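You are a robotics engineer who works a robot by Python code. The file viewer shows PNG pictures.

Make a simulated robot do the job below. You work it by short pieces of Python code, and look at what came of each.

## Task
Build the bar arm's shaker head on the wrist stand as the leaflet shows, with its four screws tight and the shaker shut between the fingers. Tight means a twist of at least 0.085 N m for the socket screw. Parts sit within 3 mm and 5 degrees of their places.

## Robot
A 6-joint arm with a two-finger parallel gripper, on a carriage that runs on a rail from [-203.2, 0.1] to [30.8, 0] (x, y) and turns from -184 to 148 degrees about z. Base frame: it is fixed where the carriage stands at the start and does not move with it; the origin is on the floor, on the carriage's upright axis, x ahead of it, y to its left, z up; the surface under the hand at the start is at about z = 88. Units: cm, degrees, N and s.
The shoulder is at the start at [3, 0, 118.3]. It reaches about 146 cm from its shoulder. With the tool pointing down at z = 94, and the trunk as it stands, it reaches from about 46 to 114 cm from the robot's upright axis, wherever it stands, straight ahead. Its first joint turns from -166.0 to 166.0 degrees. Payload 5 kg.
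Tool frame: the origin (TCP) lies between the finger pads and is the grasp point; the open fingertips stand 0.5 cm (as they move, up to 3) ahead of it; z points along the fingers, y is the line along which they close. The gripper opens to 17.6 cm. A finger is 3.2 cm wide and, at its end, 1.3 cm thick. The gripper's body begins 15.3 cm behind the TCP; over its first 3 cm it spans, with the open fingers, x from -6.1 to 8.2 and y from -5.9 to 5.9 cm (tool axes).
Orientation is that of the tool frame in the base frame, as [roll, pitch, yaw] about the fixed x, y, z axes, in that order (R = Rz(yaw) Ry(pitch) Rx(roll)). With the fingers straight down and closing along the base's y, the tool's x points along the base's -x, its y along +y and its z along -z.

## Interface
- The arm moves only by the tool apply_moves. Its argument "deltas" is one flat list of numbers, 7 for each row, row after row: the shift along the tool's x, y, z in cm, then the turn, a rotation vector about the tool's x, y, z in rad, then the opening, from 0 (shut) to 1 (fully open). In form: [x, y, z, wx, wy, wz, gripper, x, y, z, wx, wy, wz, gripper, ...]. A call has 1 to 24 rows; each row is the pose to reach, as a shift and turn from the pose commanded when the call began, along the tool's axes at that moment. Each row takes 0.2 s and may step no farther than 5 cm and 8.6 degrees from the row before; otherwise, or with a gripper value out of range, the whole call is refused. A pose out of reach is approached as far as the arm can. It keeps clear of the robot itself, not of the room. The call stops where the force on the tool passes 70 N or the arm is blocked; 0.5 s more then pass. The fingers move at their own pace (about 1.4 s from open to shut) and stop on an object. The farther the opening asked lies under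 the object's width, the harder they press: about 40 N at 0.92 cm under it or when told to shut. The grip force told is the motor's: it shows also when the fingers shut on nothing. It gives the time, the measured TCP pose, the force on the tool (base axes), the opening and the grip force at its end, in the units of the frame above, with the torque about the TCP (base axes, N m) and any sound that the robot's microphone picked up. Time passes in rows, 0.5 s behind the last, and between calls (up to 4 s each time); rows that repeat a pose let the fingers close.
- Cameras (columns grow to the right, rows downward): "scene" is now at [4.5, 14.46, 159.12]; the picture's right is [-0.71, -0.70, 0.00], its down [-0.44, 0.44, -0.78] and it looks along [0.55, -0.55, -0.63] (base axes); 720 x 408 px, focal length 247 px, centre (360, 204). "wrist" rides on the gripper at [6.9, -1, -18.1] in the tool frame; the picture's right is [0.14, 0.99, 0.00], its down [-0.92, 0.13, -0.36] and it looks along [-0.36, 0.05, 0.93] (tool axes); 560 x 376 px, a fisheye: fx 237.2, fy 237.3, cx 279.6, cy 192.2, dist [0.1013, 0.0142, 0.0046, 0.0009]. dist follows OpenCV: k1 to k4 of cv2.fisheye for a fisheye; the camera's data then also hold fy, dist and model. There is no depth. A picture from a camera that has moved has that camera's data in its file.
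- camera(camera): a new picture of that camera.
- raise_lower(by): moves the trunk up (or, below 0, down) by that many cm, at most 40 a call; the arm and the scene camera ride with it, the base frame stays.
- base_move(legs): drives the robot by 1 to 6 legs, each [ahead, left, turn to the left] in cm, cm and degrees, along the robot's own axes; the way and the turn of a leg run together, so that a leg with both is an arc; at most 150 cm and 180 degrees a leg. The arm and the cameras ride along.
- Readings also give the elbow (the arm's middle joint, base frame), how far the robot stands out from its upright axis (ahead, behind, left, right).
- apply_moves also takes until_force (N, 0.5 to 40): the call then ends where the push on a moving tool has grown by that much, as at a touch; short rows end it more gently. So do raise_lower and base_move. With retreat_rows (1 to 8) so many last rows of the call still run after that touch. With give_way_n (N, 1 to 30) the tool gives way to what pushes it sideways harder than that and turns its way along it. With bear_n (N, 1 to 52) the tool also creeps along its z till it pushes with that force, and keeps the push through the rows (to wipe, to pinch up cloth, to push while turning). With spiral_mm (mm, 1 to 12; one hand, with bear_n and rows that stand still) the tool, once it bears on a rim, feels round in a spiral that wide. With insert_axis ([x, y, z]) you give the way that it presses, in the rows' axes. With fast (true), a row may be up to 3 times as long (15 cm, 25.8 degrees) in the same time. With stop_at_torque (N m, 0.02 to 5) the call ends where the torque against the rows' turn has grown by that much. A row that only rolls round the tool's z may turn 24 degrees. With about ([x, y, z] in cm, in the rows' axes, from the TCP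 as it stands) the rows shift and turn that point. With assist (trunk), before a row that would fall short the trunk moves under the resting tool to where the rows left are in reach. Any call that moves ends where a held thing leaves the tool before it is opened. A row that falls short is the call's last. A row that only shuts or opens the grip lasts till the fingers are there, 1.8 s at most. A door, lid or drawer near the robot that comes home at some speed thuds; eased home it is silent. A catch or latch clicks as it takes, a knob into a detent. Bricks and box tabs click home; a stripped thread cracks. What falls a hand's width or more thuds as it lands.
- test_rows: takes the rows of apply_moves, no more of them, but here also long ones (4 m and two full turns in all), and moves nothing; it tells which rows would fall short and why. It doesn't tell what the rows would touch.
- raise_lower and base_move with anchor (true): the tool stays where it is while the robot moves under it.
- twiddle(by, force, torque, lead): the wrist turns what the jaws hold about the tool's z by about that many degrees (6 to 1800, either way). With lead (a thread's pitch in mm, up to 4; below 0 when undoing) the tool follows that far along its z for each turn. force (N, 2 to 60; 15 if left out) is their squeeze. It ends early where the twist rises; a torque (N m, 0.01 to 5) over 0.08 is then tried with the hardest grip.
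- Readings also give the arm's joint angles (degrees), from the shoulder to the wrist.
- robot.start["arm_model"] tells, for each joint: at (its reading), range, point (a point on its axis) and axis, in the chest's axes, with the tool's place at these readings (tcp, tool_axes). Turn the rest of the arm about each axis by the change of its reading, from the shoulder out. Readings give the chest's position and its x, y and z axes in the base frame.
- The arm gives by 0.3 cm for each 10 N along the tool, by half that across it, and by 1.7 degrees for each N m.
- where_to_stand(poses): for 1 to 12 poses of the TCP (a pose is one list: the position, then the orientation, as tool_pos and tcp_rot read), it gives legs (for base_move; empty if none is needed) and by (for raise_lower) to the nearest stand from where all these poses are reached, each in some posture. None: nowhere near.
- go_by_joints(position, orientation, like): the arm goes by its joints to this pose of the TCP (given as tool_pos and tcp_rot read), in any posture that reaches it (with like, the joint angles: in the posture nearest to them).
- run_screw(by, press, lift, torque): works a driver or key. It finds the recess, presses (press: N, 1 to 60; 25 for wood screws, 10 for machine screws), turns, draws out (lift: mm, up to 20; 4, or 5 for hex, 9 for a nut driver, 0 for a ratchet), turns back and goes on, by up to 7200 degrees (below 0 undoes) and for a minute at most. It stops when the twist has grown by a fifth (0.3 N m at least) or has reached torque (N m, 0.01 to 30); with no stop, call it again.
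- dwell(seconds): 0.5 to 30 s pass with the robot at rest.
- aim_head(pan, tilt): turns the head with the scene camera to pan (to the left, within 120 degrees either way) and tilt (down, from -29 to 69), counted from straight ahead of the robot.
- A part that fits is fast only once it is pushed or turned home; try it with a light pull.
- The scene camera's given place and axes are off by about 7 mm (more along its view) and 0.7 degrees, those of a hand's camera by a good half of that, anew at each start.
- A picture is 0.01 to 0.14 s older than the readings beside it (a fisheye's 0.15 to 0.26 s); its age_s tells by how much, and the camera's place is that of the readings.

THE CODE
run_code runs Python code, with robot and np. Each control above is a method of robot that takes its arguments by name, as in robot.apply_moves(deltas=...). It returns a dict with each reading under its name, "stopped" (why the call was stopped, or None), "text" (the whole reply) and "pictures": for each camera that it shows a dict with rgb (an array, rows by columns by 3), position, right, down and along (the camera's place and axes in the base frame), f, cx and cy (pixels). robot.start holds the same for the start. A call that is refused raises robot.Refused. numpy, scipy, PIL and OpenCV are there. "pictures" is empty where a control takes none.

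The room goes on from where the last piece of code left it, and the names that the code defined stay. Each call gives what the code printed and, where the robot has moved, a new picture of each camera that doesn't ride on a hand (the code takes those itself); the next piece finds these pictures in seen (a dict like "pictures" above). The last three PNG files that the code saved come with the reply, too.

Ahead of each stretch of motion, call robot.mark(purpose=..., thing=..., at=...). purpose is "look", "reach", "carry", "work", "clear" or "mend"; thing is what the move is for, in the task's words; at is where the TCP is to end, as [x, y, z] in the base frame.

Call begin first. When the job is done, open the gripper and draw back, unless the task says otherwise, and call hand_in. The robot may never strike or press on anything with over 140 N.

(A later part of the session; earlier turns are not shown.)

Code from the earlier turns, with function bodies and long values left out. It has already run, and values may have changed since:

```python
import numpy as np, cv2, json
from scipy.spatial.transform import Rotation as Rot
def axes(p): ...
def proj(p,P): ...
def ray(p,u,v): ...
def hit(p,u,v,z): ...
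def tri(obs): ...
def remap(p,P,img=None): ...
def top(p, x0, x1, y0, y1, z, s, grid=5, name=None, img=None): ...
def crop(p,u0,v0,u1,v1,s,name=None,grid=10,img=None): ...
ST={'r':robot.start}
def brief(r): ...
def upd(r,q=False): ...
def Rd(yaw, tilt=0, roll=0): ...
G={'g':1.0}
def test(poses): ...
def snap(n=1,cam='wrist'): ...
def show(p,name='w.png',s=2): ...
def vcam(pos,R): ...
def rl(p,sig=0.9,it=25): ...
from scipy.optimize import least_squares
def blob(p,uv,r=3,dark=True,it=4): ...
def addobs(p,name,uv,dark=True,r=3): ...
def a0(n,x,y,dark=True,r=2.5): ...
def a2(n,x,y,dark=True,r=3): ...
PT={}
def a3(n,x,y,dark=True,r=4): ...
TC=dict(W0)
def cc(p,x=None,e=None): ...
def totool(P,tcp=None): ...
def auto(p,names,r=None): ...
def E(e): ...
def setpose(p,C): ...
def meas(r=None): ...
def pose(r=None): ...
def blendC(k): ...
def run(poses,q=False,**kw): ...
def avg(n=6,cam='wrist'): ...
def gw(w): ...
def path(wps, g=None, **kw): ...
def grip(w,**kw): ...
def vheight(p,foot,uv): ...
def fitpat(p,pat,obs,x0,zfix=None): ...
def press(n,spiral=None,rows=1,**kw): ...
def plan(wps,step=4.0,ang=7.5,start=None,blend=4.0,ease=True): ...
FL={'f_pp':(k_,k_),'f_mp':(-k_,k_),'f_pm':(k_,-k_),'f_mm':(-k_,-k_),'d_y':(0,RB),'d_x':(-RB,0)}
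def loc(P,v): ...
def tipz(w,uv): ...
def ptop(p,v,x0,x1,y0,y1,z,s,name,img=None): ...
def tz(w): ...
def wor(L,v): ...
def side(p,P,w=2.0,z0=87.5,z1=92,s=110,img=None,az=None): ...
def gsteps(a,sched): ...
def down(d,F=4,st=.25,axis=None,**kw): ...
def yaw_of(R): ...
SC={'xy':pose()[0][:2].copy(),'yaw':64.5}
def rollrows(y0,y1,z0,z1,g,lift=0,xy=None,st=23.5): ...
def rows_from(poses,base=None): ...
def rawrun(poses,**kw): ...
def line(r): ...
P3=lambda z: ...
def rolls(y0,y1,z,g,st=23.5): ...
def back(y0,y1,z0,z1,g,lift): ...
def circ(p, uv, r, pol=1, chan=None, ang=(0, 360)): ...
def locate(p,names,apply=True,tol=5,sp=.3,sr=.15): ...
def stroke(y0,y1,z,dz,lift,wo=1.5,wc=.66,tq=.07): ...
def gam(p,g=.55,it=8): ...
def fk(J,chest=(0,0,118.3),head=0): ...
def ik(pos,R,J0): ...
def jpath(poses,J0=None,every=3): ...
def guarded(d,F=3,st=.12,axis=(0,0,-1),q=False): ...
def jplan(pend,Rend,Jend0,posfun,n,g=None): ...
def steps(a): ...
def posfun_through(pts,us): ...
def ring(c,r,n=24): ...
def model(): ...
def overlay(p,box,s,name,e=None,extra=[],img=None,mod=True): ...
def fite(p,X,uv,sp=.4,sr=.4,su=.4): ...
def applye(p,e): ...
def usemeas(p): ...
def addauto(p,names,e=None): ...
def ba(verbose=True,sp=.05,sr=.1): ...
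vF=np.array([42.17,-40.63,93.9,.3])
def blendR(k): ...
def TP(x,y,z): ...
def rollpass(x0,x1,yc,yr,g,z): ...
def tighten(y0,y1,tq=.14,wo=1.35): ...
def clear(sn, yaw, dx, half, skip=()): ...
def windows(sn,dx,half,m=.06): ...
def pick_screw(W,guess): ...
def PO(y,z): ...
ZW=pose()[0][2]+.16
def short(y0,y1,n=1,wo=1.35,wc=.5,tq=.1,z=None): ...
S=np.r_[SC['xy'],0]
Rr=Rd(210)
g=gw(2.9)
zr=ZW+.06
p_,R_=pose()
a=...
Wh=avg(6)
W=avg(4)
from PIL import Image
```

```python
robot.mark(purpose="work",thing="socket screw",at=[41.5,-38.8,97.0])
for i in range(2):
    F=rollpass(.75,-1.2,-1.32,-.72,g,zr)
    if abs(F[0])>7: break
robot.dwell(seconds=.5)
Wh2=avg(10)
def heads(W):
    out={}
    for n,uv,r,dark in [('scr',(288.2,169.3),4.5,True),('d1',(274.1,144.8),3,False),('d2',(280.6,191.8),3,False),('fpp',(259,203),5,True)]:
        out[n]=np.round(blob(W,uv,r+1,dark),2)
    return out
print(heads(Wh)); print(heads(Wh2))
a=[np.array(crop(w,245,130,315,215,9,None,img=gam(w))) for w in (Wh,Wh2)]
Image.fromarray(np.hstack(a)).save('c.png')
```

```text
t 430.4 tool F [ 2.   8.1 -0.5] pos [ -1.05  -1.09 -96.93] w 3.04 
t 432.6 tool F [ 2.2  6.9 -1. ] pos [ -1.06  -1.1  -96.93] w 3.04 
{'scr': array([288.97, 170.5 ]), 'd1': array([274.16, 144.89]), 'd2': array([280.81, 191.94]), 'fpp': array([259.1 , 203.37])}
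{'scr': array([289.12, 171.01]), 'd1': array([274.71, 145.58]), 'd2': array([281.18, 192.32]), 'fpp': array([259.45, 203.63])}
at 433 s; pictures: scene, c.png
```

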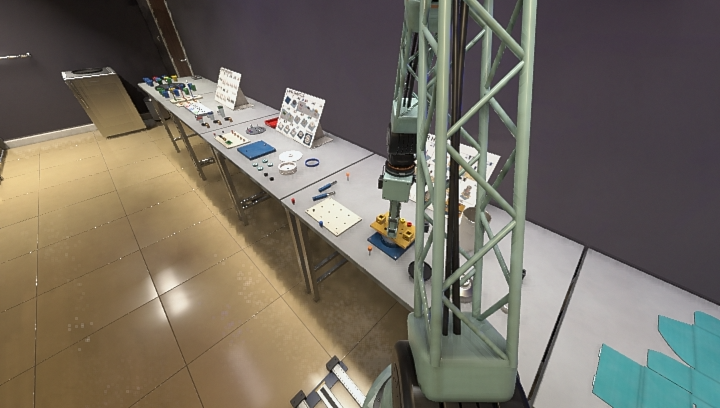

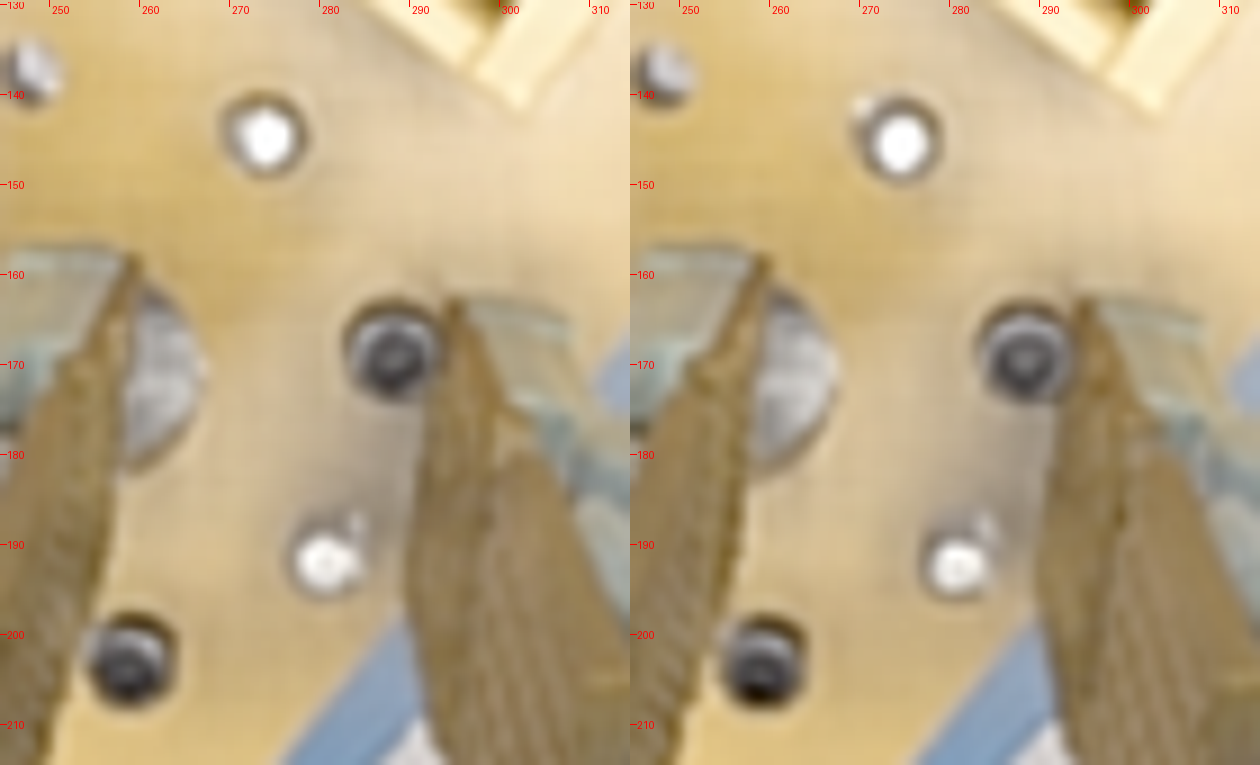

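```python
from scipy.ndimage import map_coordinates
def shift(A,B,c,r,umax=None):
    IA=A['f32'].mean(2); IB=B['f32'].mean(2)
    U,V=np.meshgrid(np.arange(-r,r+.01,.5),np.arange(-r,r+.01,.5)); m=U**2+V**2<=r*r
    if umax is not None: m&=U<=umax
    U=U[m]+c[0]; V=V[m]+c[1]; a=map_coordinates(IA,[V,U],order=3)
    s=least_squares(lambda v:map_coordinates(IB,[V+v[1],U+v[0]],order=3)*v[2]+v[3]-a,[0,0,1,0],diff_step=None,x_scale=[1,1,.1,10])
    return np.round(s.x[:2],2)
for n,c,r,um in [('scr',(288.2,169),6.5,2),('scr top',(288.2,169.3),3.5,2),('d1',(274.1,144.8),5,None),('d2',(280.6,191.8),5,None),('fpp',(259,203),7,None),('fmm',(248,138),6,None),('block',(301,137),6,None),('blockL',(277,120),6,None)]:
    print(n,shift(Wh,Wh2,c,r,um))
```

```text
scr [0.   0.04]
scr top [-0.03  0.01]
d1 [0.4  0.53]
d2 [0.27 0.32]
fpp [0.16 0.22]
fmm [ 0.12 -0.01]
block [0.13 0.06]
blockL [0.19 0.16]
at 433 s; pictures: none, as the robot has not moved
```

```python
print({k:np.round(v,2) for k,v in PT.items()}); print(FL)
r=robot.dwell(seconds=.5); print(Rr.T@r['ft_force'], r['text'])
crop(Wh2,235,120,315,220,10,'c.png',img=gam(Wh2,.5,20))
```

```text
{'c_mm': array([ 35.94, -46.83,  89.05]), 'c_mp': array([ 35.92, -34.39,  89.05]), 'c_pm': array([ 48.32, -46.75,  89.04]), 'c_pp': array([ 48.36, -34.39,  89.07]), 'd_y': array([ 42.12, -37.52,  93.  ]), 'f_mm': array([ 39.96, -42.82,  93.  ]), 'f_mp': array([ 39.89, -38.44,  93.  ]), 'f_pm': array([ 44.34, -42.82,  93.01]), 'f_pp': array([ 44.33, -38.44,  93.01]), 'h1': array([ 61.66, -33.59,  88.86]), 'h3': array([ 64.15, -38.1 ,  88.87]), 'h4': array([ 69.16, -38.1 ,  88.87]), 'p1': array([ 68.72, -55.44,  88.93]), 'p2': array([ 72.68, -53.53,  88.94]), 'p3': array([ 74.46, -55.12,  88.95]), 'p4': array([ 74.6 , -57.51,  88.94]),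 'p5': array([ 73.01, -59.27,  88.95]), 'p6': array([ 70.63, -59.4 ,  88.94]), 'h2': array([ 66.66, -33.59,  88.86]), 'd_x': array([ 39.03, -40.62,  93.  ]), 'h5': array([ 74.16, -38.09,  88.88]), 'q_pp': array([ 44.36, -38.41,  93.9 ]), 'q_mp': array([ 39.95, -38.44,  93.9 ]), 'q_pm': array([ 44.39, -42.82,  93.9 ]), 'q_mm': array([ 39.98, -42.85,  93.9 ])}
{'f_pp': (np.float64(2.206173157302028), np.float64(2.206173157302028)), 'f_mp': (np.float64(-2.206173157302028), np.float64(2.206173157302028)), 'f_pm': (np.float64(2.206173157302028), np.float64(-2.206173157302028)), 'f_mm': (np.float64(-2.206173157302028), np.float64(-2.206173157302028)), 'd_y': (0, 3.12), 'd_x': (-3.12, 0)}
[ 2.12294734  7.92294734 -1.5       ] time: 433.6
tool_pos: [41.31, -38.84, 96.93]
tcp_rot: [179.5, -0.1, -149.9]
ft_force: [-5.8, 5.8, 1.5]
mean force: [-5.47, 5.11, 1.16]
moment: [0.12, 0.15, -0.06]
width: 3.04
gripper_force: 3.4
joint angles: [45.4, 28.7, 0.0, 132.0, 0.1, 19.8, -75.6]
elbow: [27.64, -24.82, 173.23]
trunk travel left (down, up): [-15.0, 20.0]
robot x, y, heading: [-0.06, -0.11, -0.1]
stands out: [53.8, 226.2, 35.4, 46.1]
chest position: [0.07, 0.07, 118.31]
chest axes: [[1.0, 0.0, 0.0002], [0.0, 1.0, -0.0002], [-0.0002, 0.0002, 1.0]]
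head pan, tilt: [-45.2, 38.7]
at 434 s; pictures: scene, c.png
```

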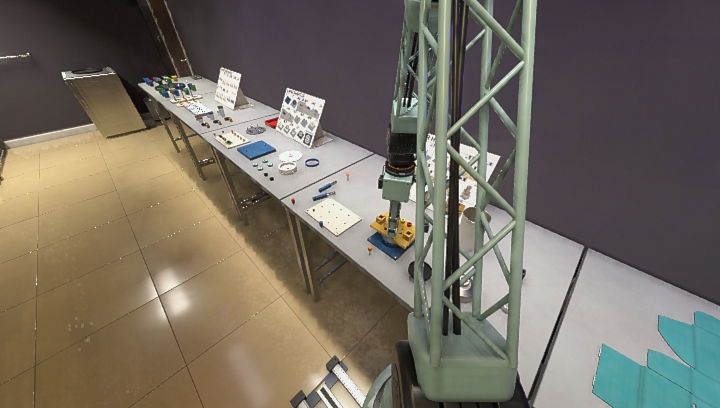

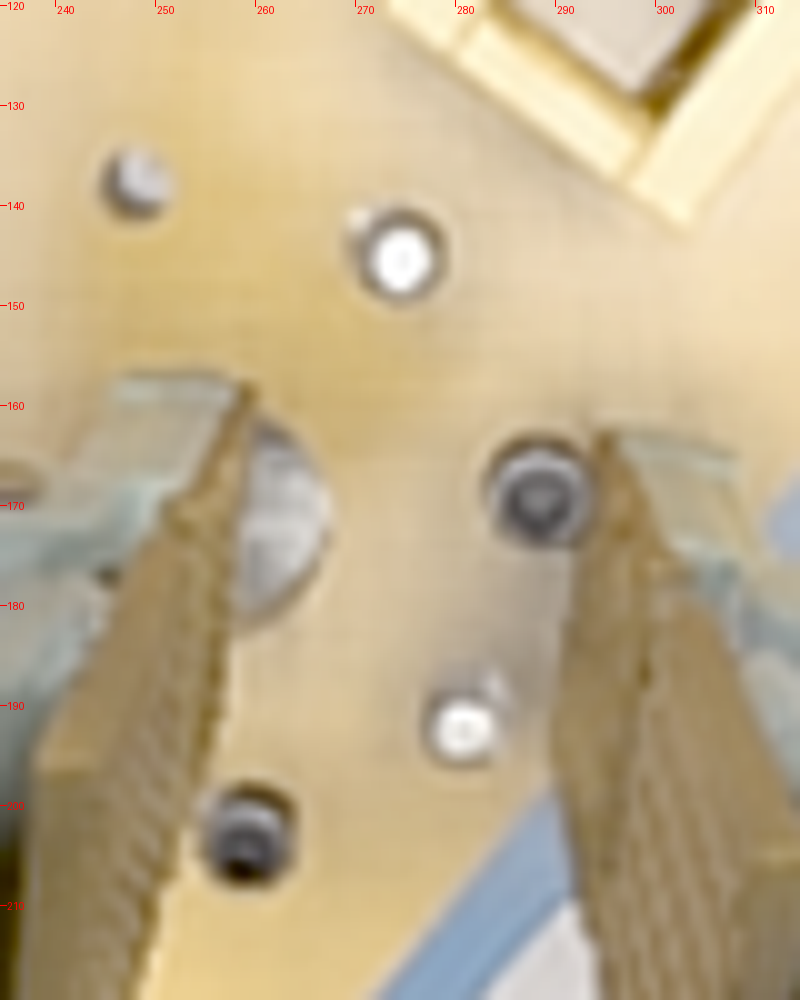

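```python
q=cc(Wh2)
for n,uv,h in [('f_mm',(248.3,137.8),0),('f_pp',(259.1,204.2),.53),('f_mp',(288.4,169.3),.53),('d_x',(274.6,145.5),.5),('d_y',(280.9,192.5),.5)]:
    X=wor([*FL[n],h],vF); print(n,np.round(np.array(uv)-proj(q,X),2),'per cm',np.round(proj(q,X+[0,0,1])-proj(q,X),2))
print(circ(Wh2,(288.4,168.8),5.4,1,None,(90,300)),circ(Wh2,(259.2,203.3),4.9,1))
```

```text
f_mm [-2.57  0.37] per cm [-1.25  1.75]
f_pp [-2.22  0.64] per cm [-0.67  4.52]
f_mp [-1.76  1.35] per cm [0.61 3.17]
d_x [-2.23  0.39] per cm [-0.01  2.15]
d_y [-2.22  0.79] per cm [0.27 4.1 ]
(array([288.28791243, 168.47772365]), np.float64(5.668086873268592)) (array([259.57450411, 203.059598  ]), np.float64(5.133514928290001))
at 434 s; pictures: none, as the robot has not moved
```

```python
robot.mark(purpose="work",thing="socket screw",at=[41.5,-38.8,97.0])
for i in range(3):
    F=rollpass(.75,-1.2,-1.32,-.72,g,zr)
    if abs(F[0])>4.5: break
r=robot.dwell(seconds=.5); print(Rr.T@r['ft_force'])
Wh3=avg(10)
for n,c,r,um in [('scr',(288.2,169),6.5,2),('scr top',(288.2,169.3),3.5,2),('d1',(274.1,144.8),5,None),('d2',(280.6,191.8),5,None),('fpp',(259,203),7,None),('fmm',(248,138),6,None),('block',(301,137),6,None),('blockL',(277,120),6,None),('ctr',(266,172),5,None)]:
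    print(n,shift(Wh,Wh3,c,r,um))
a=[np.array(crop(w,245,130,315,215,9,None,img=gam(w))) for w in (Wh,Wh3)]
Image.fromarray(np.hstack(a)).save('c.png')
```

```text
t 435.6 tool F [2.4 7.2 0.6] pos [ -1.05  -1.2  -97.06] w 3.04 
t 437.9 tool F [ 3.3  8.4 -1.6] pos [ -1.08  -1.06 -96.92] w 3.04 
t 440.0 tool F [ 3.3  7.8 -1.7] pos [ -1.1   -1.05 -96.92] w 3.04 
[ 1.8533321   7.18993464 -1.5       ]
scr [-0.1   0.17]
scr top [-0.06  0.11]
d1 [0.21 1.2 ]
d2 [-0.01  0.42]
fpp [0.03 0.73]
fmm [0.01 0.32]
block [0.04 0.08]
blockL [0.11 0.93]
ctr [-0.02  0.08]
at 441 s; pictures: scene, c.png
```

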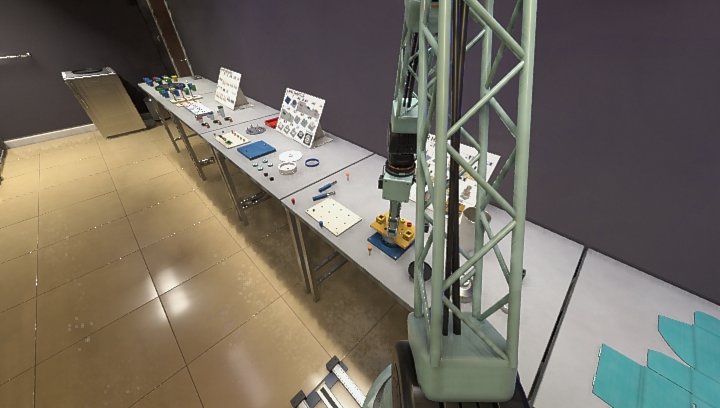

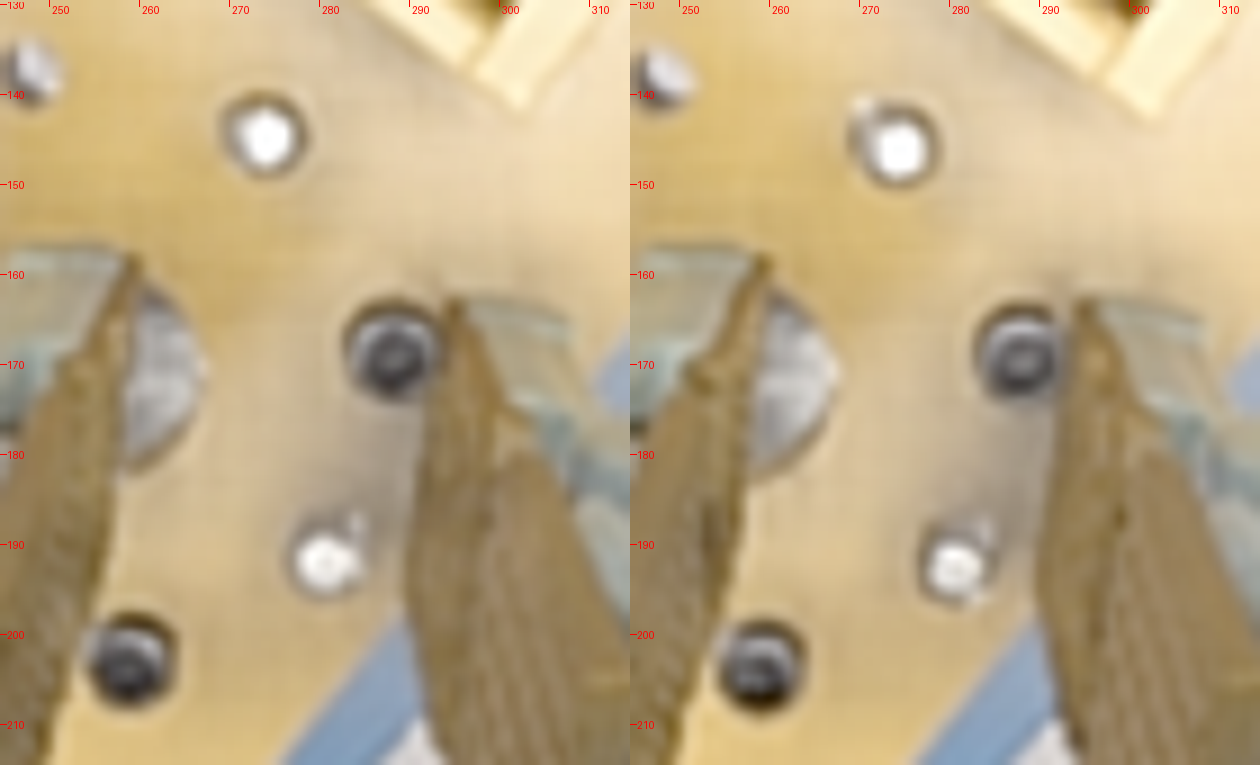

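```python
robot.mark(purpose="work",thing="socket screw",at=[39.8,-38.4,97.0])
a=[(TP(-1.15,-.85,zr+.1),Rr,g),(TP(-1.0,-.7,97.6),Rr,g),(TP(-.7,-.5,97.85),Rd(215),gw(1.6)),(TP(-.3,-.2,97.85),Rd(221),gw(1.6)),(P3(97.85),Rd(225),gw(1.6)),(P3(97.8),Rd(225),gw(1.6)),(P3(97.78),Rd(225),gw(1.6))]
r=run(a)
W=avg(3); b=circ(W,blob(W,(275,176),6.5),5.2,1); print(b, hit(cc(TC),*b[0],97.78-94.5))
crop(W,235,130,315,220,9,'c.png',img=gam(W))
```

```text
t 442.0 pos [39.89, -38.58, 97.81] rot [-179.9, 0.1, -135.2] F [-0.1, 0.5, -0.7] M [0.0, 0.01, -0.01] w 1.55 gf 0.1 J [46.3, 27.1, 0.0, 133.9, 0.4, 18.9, -91.5] stop: None
  > joints allow a turn about the tool's z of: [260.0, -80.0]
   M-C [ 0.07 -0.17  0.03] [-0.   -0.14 -0.2 ]
(array([274.8962042 , 175.27112027]), np.float64(5.007986483149051)) [ 0.01298908 -0.02360994  3.28      ]
at 442 s; pictures: scene, c.png
```

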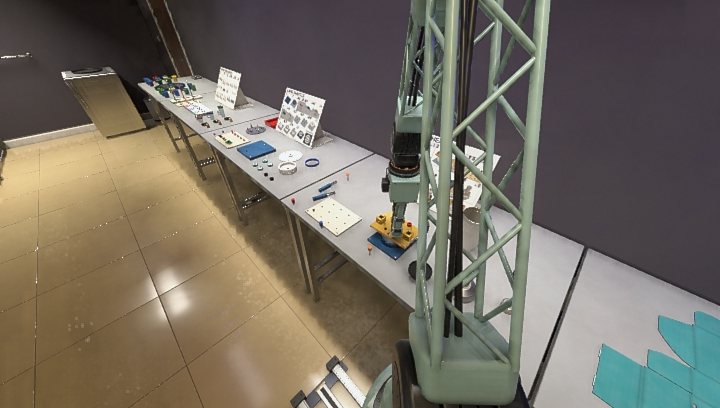

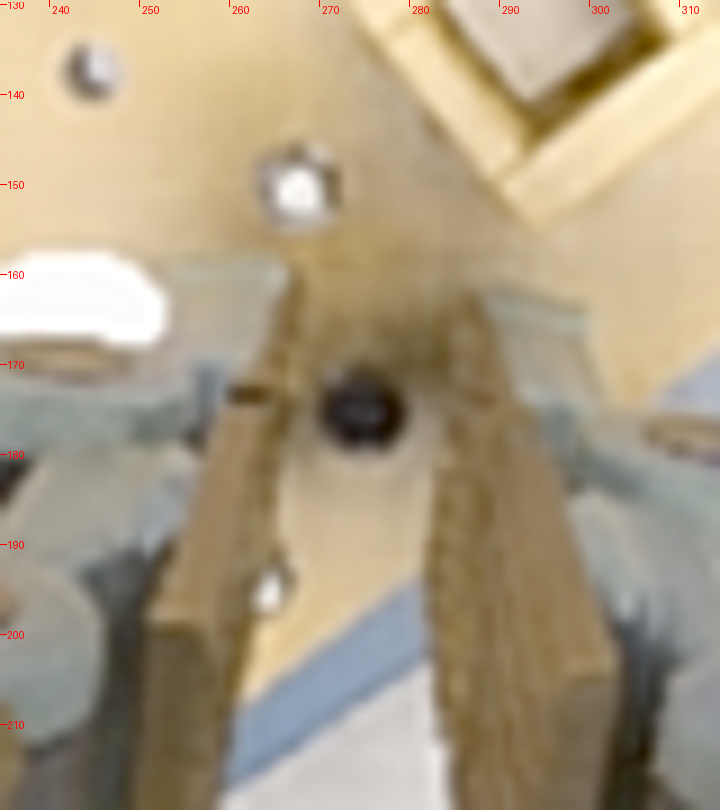

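```python
robot.mark(purpose="work",thing="socket screw",at=[39.8,-38.4,96.96])
r=rawrun([(P3(97.4),Rd(225),gw(1.35)),(P3(ZW+.1),Rd(226),gw(1.35)),(P3(ZW),Rd(228),gw(1.35))]); line(r)
SC['yaw']=228; SC['z']=ZW; SC['tot']=0
r=short(236,214,3)
```

```text
t 443.2 pos [39.86, -38.49, 96.88] yaw -132.1 F [-0.2, -0.8, 0.5] M [0.04, 0.0, 0.01] w 1.31 gf 0.0  []
22 t 445.3 grip 0.93 15.0 [2.6, -1.7, 0.2] -0.01 | end 0.93 14.8 [2.2, -0.9, 0.2] 0.03 -146.1 
44 t 448.1 grip 0.93 26.1 [0.3, 0.0, 1.0] -0.03 | end 0.93 25.8 [0.5, -0.4, -0.4] 0.03 -146.0 
66 t 450.6 grip 0.93 26.1 [0.9, -0.2, 0.0] 0.02 | end 0.93 26.3 [0.3, 0.3, -0.3] 0.02 -146.1
at 451 s; pictures: scene
```

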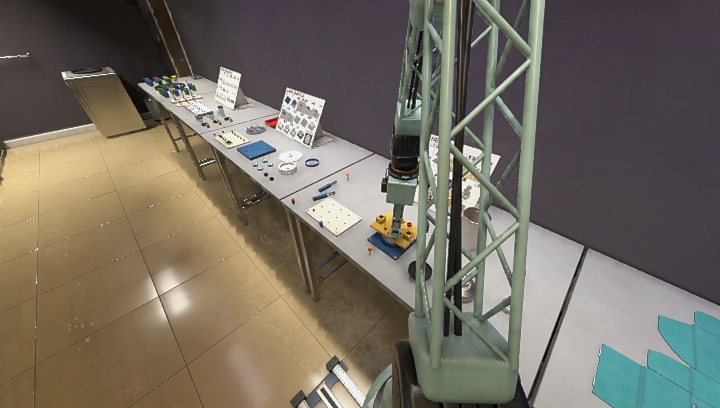

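```python
robot.mark(purpose="work",thing="socket screw",at=[39.8,-38.4,96.96])
r=short(237,213.2,12,tq=.08)
W=avg(4); crop(W,235,130,315,220,9,'c.png',img=gam(W))
```

```text
90 t 453.6 grip 0.85 12.5 [0.9, -0.1, 0.0] 0.0 | end 0.85 12.0 [-0.8, 0.8, 1.1] 0.05 -146.4 STOP at 213
at 454 s; pictures: scene, c.png
```

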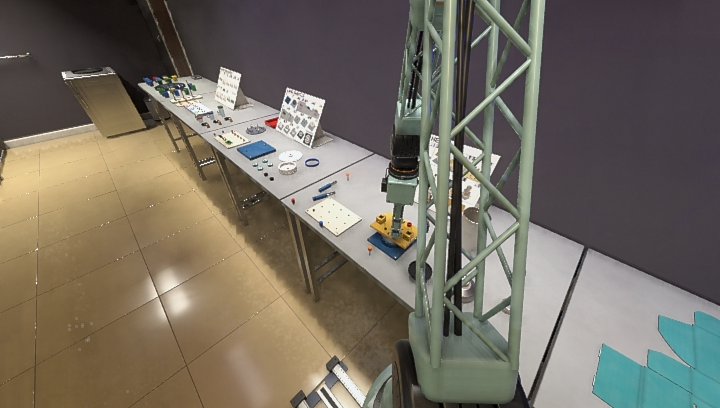

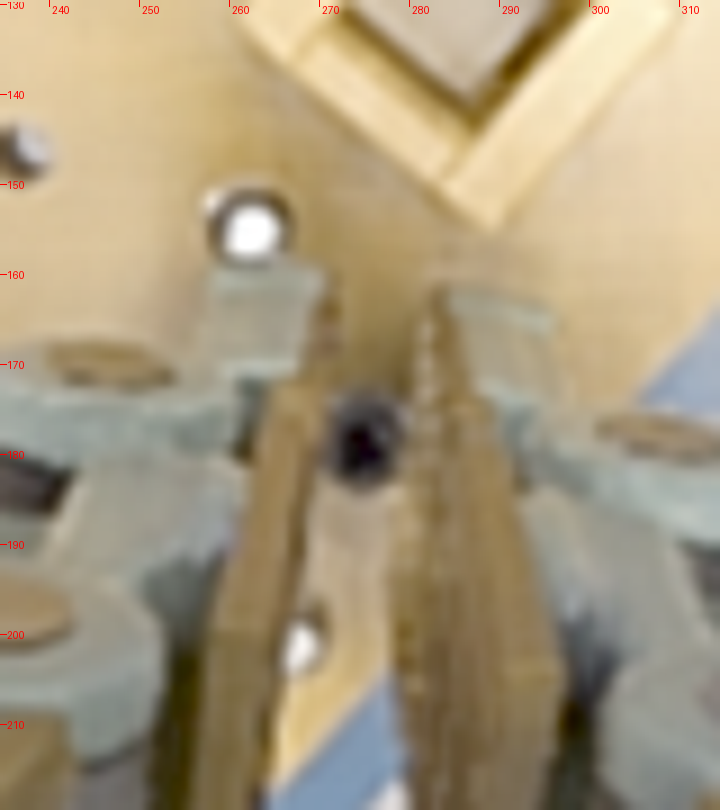

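```python
robot.mark(purpose="work",thing="socket screw",at=[39.8,-38.4,96.92])
ZW=96.92
p_,R_=pose()
r=rawrun([(p_,R_,gw(1.35)),(P3(ZW),Rd(217),gw(1.35)),(P3(ZW),Rd(235),gw(1.35)),(P3(ZW),Rd(236),gw(1.35)),(P3(ZW),Rd(236),0)]); line(r); r1=r
r=rawrun(rolls(236,216,ZW,0,st=2.5),stop_at_torque=.14); line(r); ye=216
if r['stopped']: ye=236-(r['joint angles'][6]-r1['joint angles'][6]); ST['C']=(P3(ZW),Rd(ye))
SC['yaw']=ye; print(ye)
```

```text
t 455.7 pos [39.92, -38.53, 96.89] yaw -123.5 F [0.1, -2.9, 0.7] M [-0.06, 0.01, -0.01] w 0.98 gf 39.5  []
t 457.8 pos [39.81, -38.52, 97.01] yaw -143.4 F [2.1, 4.0, 2.6] M [0.81, -0.9, 0.0] w 0.84 gf 39.3  []
216
at 458 s; pictures: scene
```

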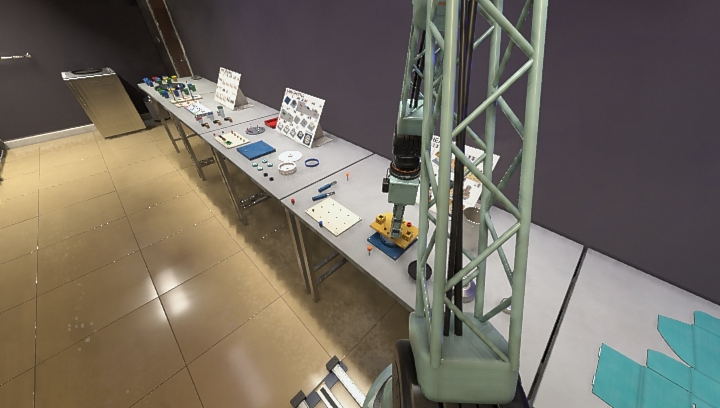

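```python
W=avg(4); crop(W,225,125,325,225,8,'c.png',img=gam(W))
p_,R_=pose()
r=rawrun([(p_,R_,gw(1.35))]*2); line(r); print(r['text'])
W2_=avg(4); crop(W2_,225,125,325,225,8,'c2.png',img=gam(W2_))
```

```text
t 458.9 pos [40.01, -38.46, 96.95] yaw -143.4 F [0.5, 0.2, 0.8] M [-0.03, 0.0, 0.0] w 1.36 gf 0.1  ['mean force: [-0.97, -0.64, 0.56]']
time: 458.9
tool_pos: [40.01, -38.46, 96.95]
tcp_rot: [179.7, 1.6, -143.4]
ft_force: [0.5, 0.2, 0.8]
mean force: [-0.97, -0.64, 0.56]
moment: [-0.03, 0.0, 0.0]
width: 1.36
gripper_force: 0.1
joint angles: [47.2, 27.9, 0.0, 133.9, 5.6, 18.4, -89.1]
elbow: [26.14, -25.3, 173.71]
joints allow a turn about the tool's z of: [250.0, -90.0]
trunk travel left (down, up): [-15.0, 20.0]
robot x, y, heading: [-0.06, -0.11, -0.1]
stands out: [53.8, 226.2, 35.3, 46.1]
chest position: [0.02, -0.1, 118.28]
chest axes: [[1.0, 0.0001, 0.0], [-0.0001, 1.0, -0.0001], [0.0, 0.0001, 1.0]]
head pan, tilt: [-45.2, 38.7]
at 459 s; pictures: scene, c.png, c2.png
```

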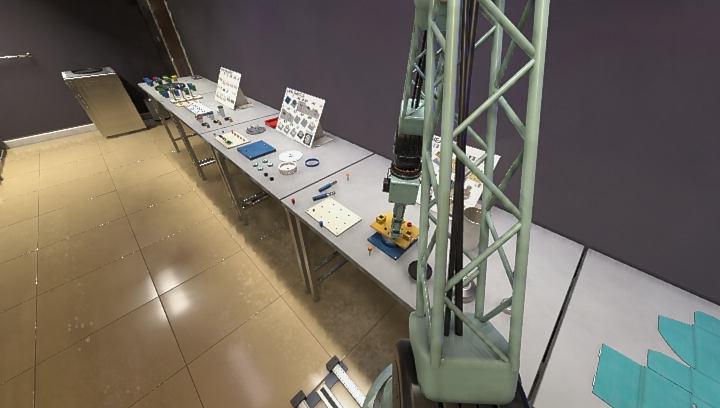

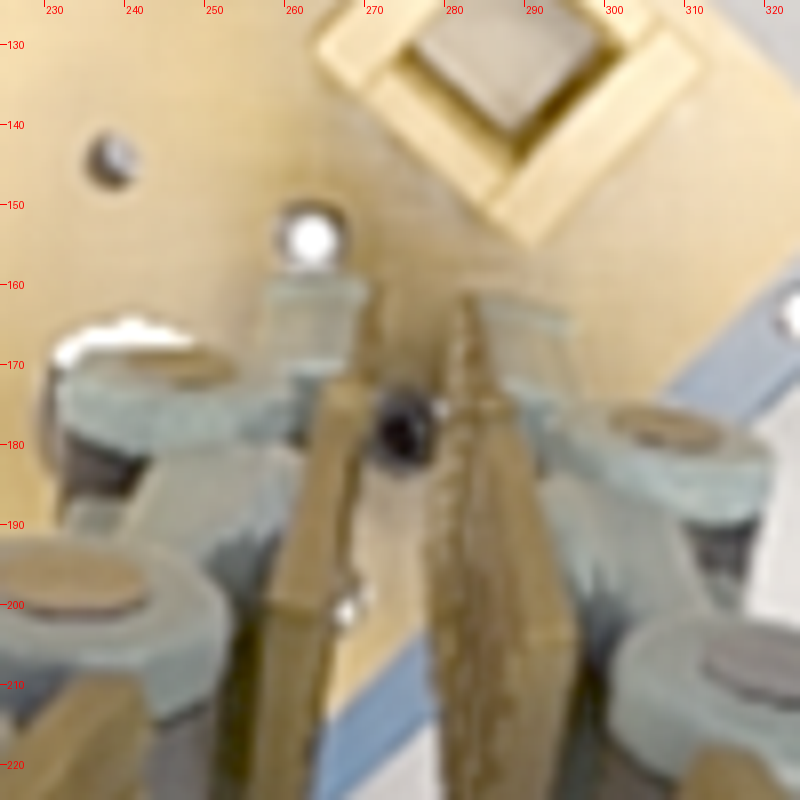

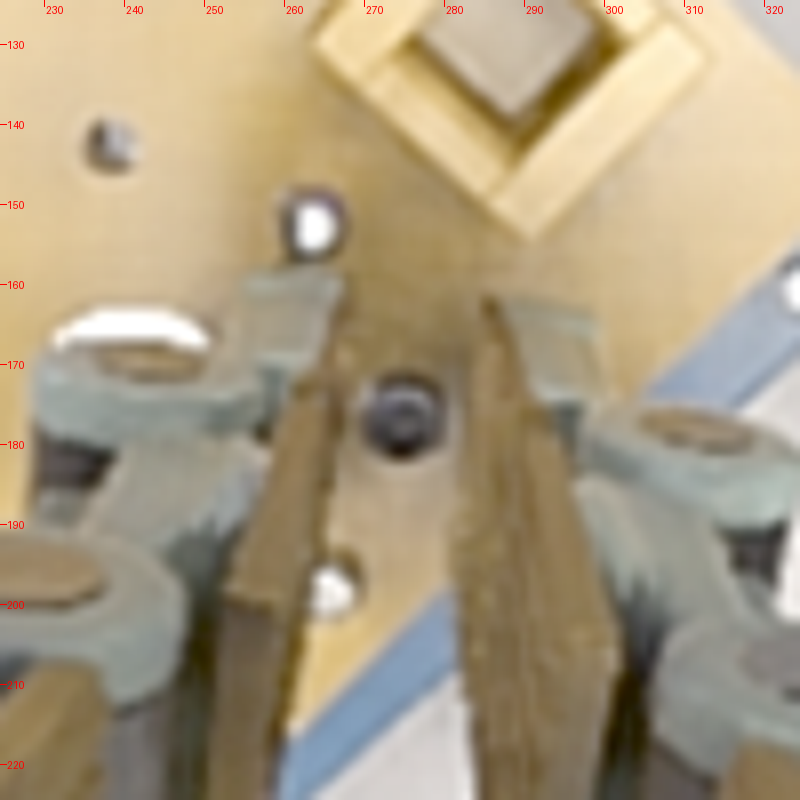

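```python
b=circ(W2_,(274.8,176.5),5.3,1); o=hit(cc(TC),*b[0],2.55); print(b,o)
mp,mR=meas(); print(mp, mp+mR@o, np.degrees(Rot.from_matrix(Rd(216).T@mR).as_rotvec()))
q=cc(W2_)
# camera pose check from plate features
obs=[('f_mm',(238.5,142.4),0),('d_x',(263.7,152.7),.5),('d_y',(265.6,198.6),.5)]
for n,uv,h in obs+[('f_mp',(275.0,177.0),.53)]:
    X=wor([*FL[n],h],vF); print(n,np.round(np.array(uv)-proj(q,X),2),'per cm',np.round(proj(q,X+[0,0,1])-proj(q,X),2))
Image.fromarray(W2_['rgb']).resize((1120,752),Image.BICUBIC).save('w.png')
```

```text
(array([275.10418011, 176.52208422]), np.float64(5.575620618940197)) [ 0.12714105 -0.01303566  2.55      ]
[ 40.01 -38.46  96.95] [ 39.96494169 -38.49306936  94.39741093] [-0.30835534 -1.59841113 -0.60414843]
f_mm [ 0.61 -2.59] per cm [-1.84  2.11]
d_x [ 1.12 -2.61] per cm [-0.69  2.63]
d_y [ 0.7  -2.62] per cm [-0.52  4.46]
f_mp [ 1.23 -1.86] per cm [-0.15  3.64]
at 459 s; pictures: w.png
```

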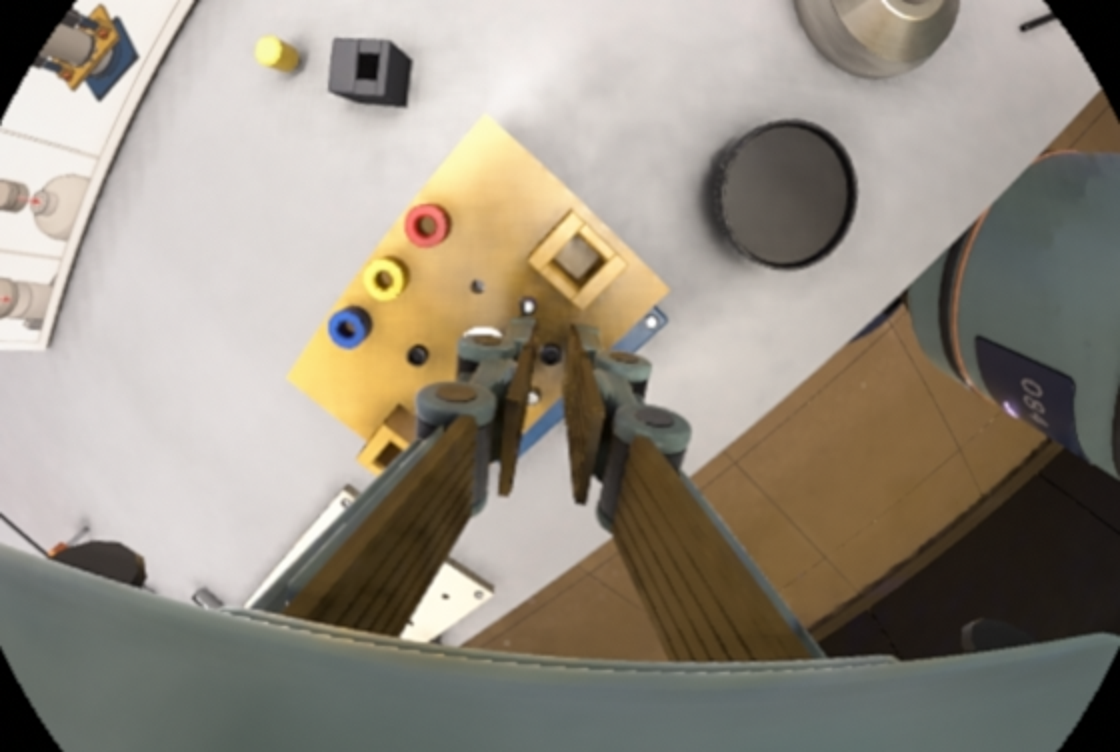

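```python
robot.mark(purpose="work",thing="socket screw",at=[39.8,-38.4,96.9])
ST['C']=(np.array([39.87,-38.38,96.94]),Rd(216.3,-1.5)); SC['yaw']=216.3; ZW=96.9
def short2(y0,y1,n=1,wo=1.35,wc=.52,tq=.09):
    z=ZW
    for i in range(n):
        p_,R_=pose(); a=[]
        if G['g']<gw(1.1): a.append((p_,R_,gw(wo)))
        y=SC['yaw']
        if np.linalg.norm(p_-P3(z))>1e-4: y+=3; a.append((P3(z),Rd(y),gw(wo)))
        a+=rolls(y,y0-.5,z,gw(wo))+[(P3(z),Rd(y0),gw(wo)),(P3(z),Rd(y0),gw(wc))]
        r1=rawrun(a)
        r=rawrun(rolls(y0,y1,z,gw(wc)),stop_at_torque=tq); ye=y1
        if r['stopped']:
            ye=y0-(r['joint angles'][6]-r1['joint angles'][6]); ST['C']=(P3(z),Rd(ye))
        SC['yaw']=ye; SC['tot']+=y0-ye
        print(round(SC['tot']),'t',r['time'],'grip',r1['width'],r1['gripper_force'],r1['ft_force'],r1['moment'][2],'| end',r['width'],r['gripper_force'],r['ft_force'],r['moment'],r['tcp_rot'],r['tool_pos'][2],'STOP at %.0f'%ye if r['stopped'] else '')
        if r['stopped'] or r1['stopped'] or r['width']<.7 or np.linalg.norm(r['ft_force'])>12 or np.linalg.norm(r['moment'])>.5: break
    return r
r=short2(236.5,214.5,6)
```

```text
110 t 461.6 grip 0.94 25.4 [2.3, -2.1, -0.3] -0.03 | end 0.94 24.5 [1.1, 0.9, 0.6] [-0.02, -0.05, 0.03] [179.5, -1.5, -144.4] 96.88 STOP at 216
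at 462 s; pictures: scene
```

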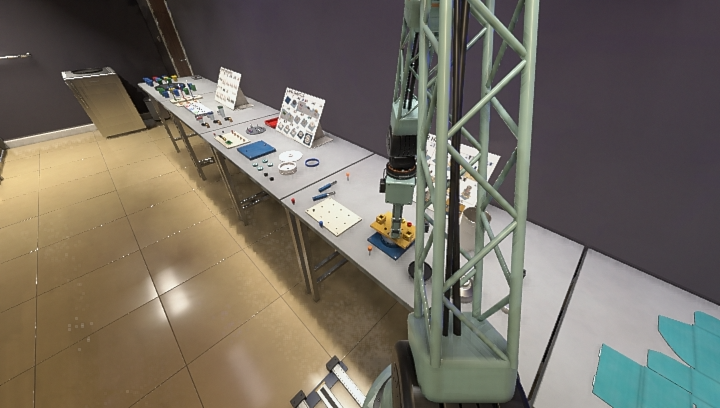

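```python
robot.mark(purpose="work",thing="socket screw",at=[39.8,-38.4,96.9])
cp,cR=ST['C']; ST['C']=(cp-np.array([.052,.028,.02]),Rd(SC['yaw'],1.5))
r=short2(236.5,216,6)
```

```text
131 t 464.5 grip 0.94 25.1 [-0.2, 0.2, -0.6] 0.0 | end 0.94 25.1 [-0.4, -0.3, 0.8] [-0.01, 0.01, 0.01] [179.8, 0.1, -144.7] 96.92 
151 t 467.2 grip 0.85 10.8 [0.3, -0.4, 0.2] 0.0 | end 0.85 11.2 [-0.6, -0.5, -2.3] [0.01, 0.0, 0.01] [179.9, 0.2, -144.6] 96.92 
172 t 470.0 grip 0.95 16.8 [-0.6, -0.3, 3.8] 0.0 | end 0.84 13.8 [-0.5, 0.3, 3.2] [-0.01, -0.05, 0.0] [179.8, 0.3, -144.8] 96.97 
192 t 472.3 grip 0.98 18.8 [-0.3, 0.9, -0.8] -0.02 | end 0.98 18.4 [-0.3, 0.3, -0.5] [-0.03, 0.0, 0.0] [179.8, 0.1, -144.9] 96.89 
213 t 475.0 grip 0.98 25.1 [-0.3, -0.7, 0.7] 0.03 | end 0.98 24.3 [0.8, -1.0, 0.6] [-0.01, -0.02, -0.04] [179.7, 0.1, -144.6] 96.88 
233 t 477.3 grip 0.84 10.9 [1.2, 0.5, 0.6] 0.0 | end 0.84 11.0 [-0.5, -0.7, -0.6] [-0.05, 0.01, -0.01] [179.7, 0.1, -144.8] 96.91
at 477 s; pictures: scene
```

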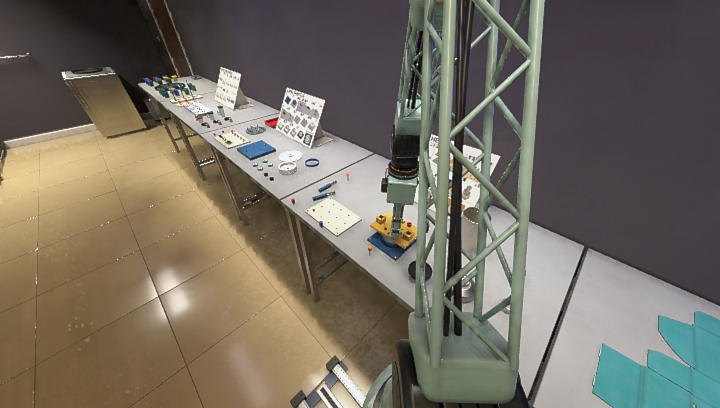

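```python
robot.mark(purpose="work",thing="socket screw",at=[39.8,-38.4,96.9])
def short3(y0,y1,n=1,wo=1.35,wc=.6,tq=.1):
    z=ZW; out=[]
    for i in range(n):
        p_,R_=pose(); a=[]
        if G['g']<gw(1.1): a.append((p_,R_,gw(wo)))
        y=SC['yaw']
        if np.linalg.norm(p_-P3(z))>1e-4: y+=3; a.append((P3(z),Rd(y),gw(wo)))
        a+=rolls(y,y0-.5,z,gw(wo))+[(P3(z),Rd(y0),gw(wo)),(P3(z),Rd(y0),gw(wc))]
        r1=rawrun(a)
        r=rawrun(rolls(y0,y1,z,gw(wc)),stop_at_torque=tq); ye=y1
        if r['stopped']:
            ye=y0-(r['joint angles'][6]-r1['joint angles'][6]); ST['C']=(P3(z),Rd(ye))
        SC['yaw']=ye; SC['tot']+=y0-ye
        print(round(SC['tot']),'t',r['time'],'w',r1['width'],r['width'],'gf',r1['gripper_force'],'F',r['ft_force'],'M',r['moment'],'STOP at %.0f'%ye if r['stopped'] else '')
        if r['stopped'] or r1['stopped'] or r['width']<.7 or np.linalg.norm(r['ft_force'])>12 or np.linalg.norm(r['moment'])>.5: break
    return r
r=short3(237,216,12)
```

```text
254 t 480.0 w 0.95 0.95 gf 24.9 F [0.1, 0.0, 0.2] M [0.0, 0.04, -0.02] 
275 t 482.6 w 0.95 0.95 gf 13.5 F [-0.1, 0.0, 0.2] M [0.0, 0.02, 0.0] 
296 t 485.0 w 0.83 0.83 gf 10.0 F [0.2, -0.6, 2.6] M [-0.01, 0.02, -0.01] 
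317 t 487.9 w 0.97 0.97 gf 25.4 F [0.1, -0.9, -0.8] M [0.01, 0.01, 0.0] 
338 t 490.8 w 0.97 0.87 gf 13.7 F [-0.5, 0.5, 2.9] M [-0.11, -0.01, 0.01] 
359 t 493.9 w 0.95 0.95 gf 24.3 F [1.9, -2.3, -0.4] M [-0.07, -0.07, -0.02] 
380 t 496.4 w 0.95 0.95 gf 14.2 F [2.3, -2.1, 2.1] M [0.07, 0.03, -0.03] 
401 t 499.1 w 0.83 0.83 gf 8.9 F [0.3, 0.2, 4.0] M [-0.01, 0.04, 0.0] 
422 t 501.4 w 0.94 0.94 gf 10.4 F [2.3, -3.2, 2.8] M [0.08, 0.04, -0.04] 
443 t 504.2 w 0.94 0.94 gf 16.8 F [0.8, -0.2, -0.1] M [0.0, 0.0, 0.02] 
464 t 506.6 w 0.84 0.84 gf 8.6 F [1.2, -1.1, 1.6] M [-0.12, -0.12, -0.04] 
485 t 508.9 w 0.95 0.95 gf 9.5 F [2.3, -2.3, -0.1] M [-0.01, -0.03, -0.03]
at 509 s; pictures: scene
```

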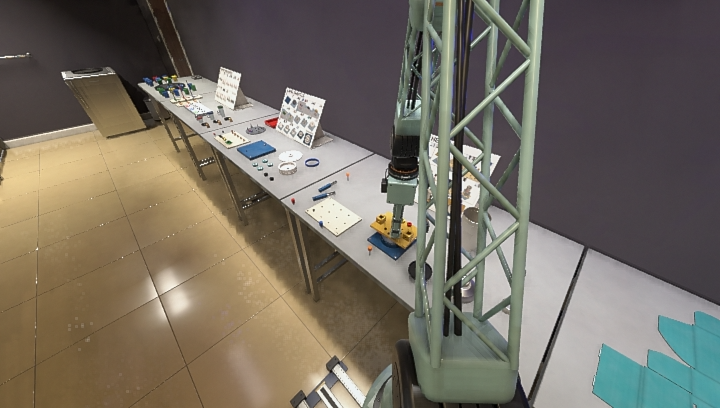

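```python
robot.mark(purpose="work",thing="socket screw",at=[39.8,-38.4,96.9])
SC['xy']=SC['xy']+[.025,-.03]
r=short3(237,216,15)
```

```text
506 t 511.4 w 0.95 0.95 gf 14.8 F [0.8, 0.1, -0.7] M [-0.03, 0.01, 0.02] 
527 t 513.6 w 0.87 0.84 gf 9.3 F [-1.2, 0.4, 0.6] M [-0.01, -0.01, 0.01] 
548 t 516.6 w 0.99 0.99 gf 24.8 F [-0.1, -0.5, -0.2] M [-0.01, 0.01, -0.05] 
569 t 519.5 w 0.99 0.99 gf 13.0 F [-0.6, 0.7, 3.0] M [0.0, 0.02, -0.01] 
590 t 522.0 w 0.82 0.88 gf 10.1 F [-0.5, 1.7, 0.2] M [-0.01, -0.01, 0.05] 
611 t 524.5 w 0.94 0.87 gf 25.6 F [-2.3, 2.4, 0.6] M [0.07, 0.09, 0.08] 
632 t 526.9 w 0.95 0.9 gf 12.3 F [1.2, 1.2, 0.3] M [0.0, 0.0, 0.04] 
653 t 529.5 w 0.96 0.86 gf 24.6 F [0.5, 0.0, 0.2] M [0.0, -0.02, -0.03] 
674 t 531.8 w 0.97 0.89 gf 11.6 F [-0.6, 0.3, -0.2] M [0.02, -0.03, 0.03] 
695 t 534.0 w 0.96 0.84 gf 9.3 F [0.8, -0.3, 0.1] M [0.01, 0.0, 0.05] 
716 t 536.4 w 0.99 0.87 gf 11.9 F [-0.8, -1.2, -0.3] M [-0.03, 0.02, 0.02] 
737 t 539.0 w 0.98 0.82 gf 24.7 F [-0.6, 0.0, -0.5] M [0.0, 0.04, 0.02] 
758 t 541.2 w 0.96 0.89 gf 11.6 F [-2.5, 2.9, -0.2] M [0.08, 0.07, 0.05] 
779 t 543.8 w 0.95 0.84 gf 25.1 F [-0.6, 1.0, -0.8] M [-0.02, 0.01, 0.04] 
800 t 546.0 w 0.94 0.9 gf 12.2 F [-1.3, 2.7, 0.8] M [0.05, 0.03, 0.06]
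at 546 s; pictures: scene
```

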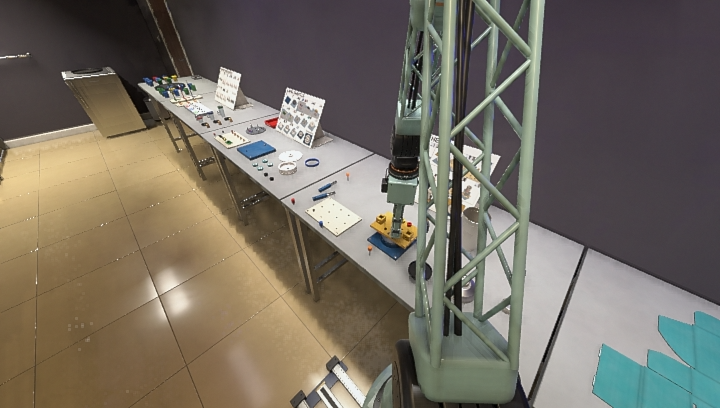

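```python
robot.mark(purpose="work",thing="socket screw",at=[40.1,-38.3,96.9])
def OP(y,e,z=None): return (P3(z or ZW)+Rd(y)@[e,0,0],Rd(y))
p_,R_=pose(); e=-.3
r=rawrun([(p_,R_,gw(1.35)),(*OP(215,e),gw(1.35)),(*OP(215,e),gw(1.35)),(*OP(215,e),gw(.45)),(*OP(215,e),0)]); line(r); r1=r
if np.linalg.norm(r['ft_force'])<8:
    r=rawrun([(*OP(y,e),0) for y in np.arange(214,203.9,-1)],stop_at_torque=.14); line(r); ye=204
    if r['stopped']: ye=215-(r['joint angles'][6]-r1['joint angles'][6]); ST['C']=OP(ye,e)
    print(ye, r1['joint angles'],r['joint angles'])
W=avg(4); crop(W,225,125,325,225,8,'c.png',img=gam(W))
```

```text
t 552.6 pos [40.13, -38.34, 96.92] yaw -145.5 F [-0.6, 2.2, -0.1] M [0.02, 0.0, -0.01] w 0.9 gf 13.9  ['mean force: [-1.3, 2.07, -0.06]']
t 556.7 pos [40.2, -38.28, 96.96] yaw -156.5 F [-0.9, 2.4, 0.4] M [0.04, 0.06, 0.09] w 0.92 gf 15.3  []
204 [46.0, 28.2, 0.0, 133.5, 0.8, 18.8, -81.2] [46.0, 28.2, 0.0, 133.3, 0.7, 19.1, -70.2]
at 557 s; pictures: scene, c.png
```

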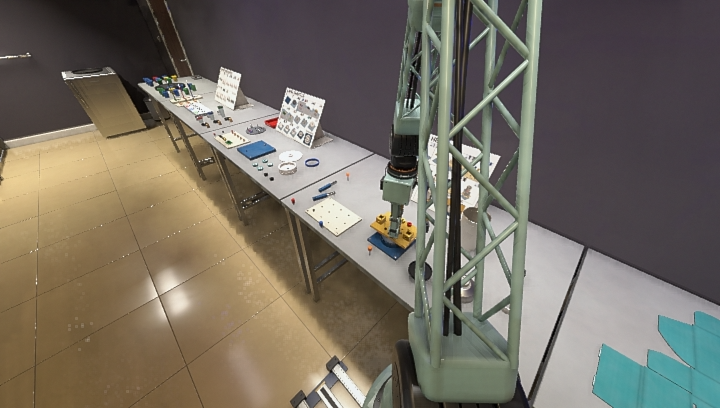

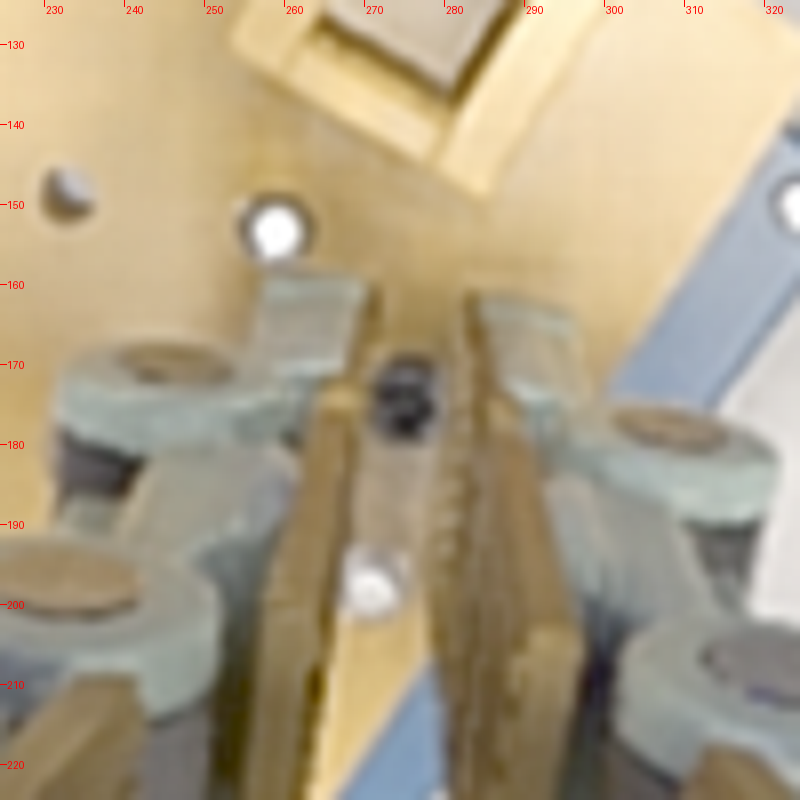

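```python
robot.mark(purpose="work",thing="socket screw",at=[40.1,-38.3,96.9])
p_,R_=pose(); e=-.28
r=rawrun([(p_,R_,gw(1.35)),(*OP(210,e),gw(1.35)),(*OP(214.5,e),gw(1.35)),(*OP(214.5,e),gw(1.35)),(*OP(214.5,e),0)]); line(r); r1=r
if np.linalg.norm(r['ft_force'])<8:
    r=rawrun([(*OP(y,e),0) for y in np.arange(213.5,204,-1)],stop_at_torque=.15); line(r); ye=204.5
    if r['stopped']: ye=214.5-(r['joint angles'][6]-r1['joint angles'][6]); ST['C']=OP(ye,e)
    print(ye, r1['joint angles'],r['joint angles'])
```

```text
t 558.7 pos [40.2, -38.24, 96.86] yaw -145.8 F [0.3, 1.1, -0.1] M [0.0, 0.09, 0.02] w 0.86 gf 39.6  ['mean force: [0.14, 0.37, 0.28]']
t 563.0 pos [40.19, -38.32, 96.94] yaw -155.6 F [-3.4, 0.3, 3.3] M [-0.11, 0.34, 0.1] w 0.88 gf 40.0  []
204.5 [46.0, 28.1, 0.0, 133.7, 0.6, 18.5, -80.7] [46.3, 28.2, 0.0, 133.5, 2.8, 18.9, -73.5]
at 563 s; pictures: scene
```

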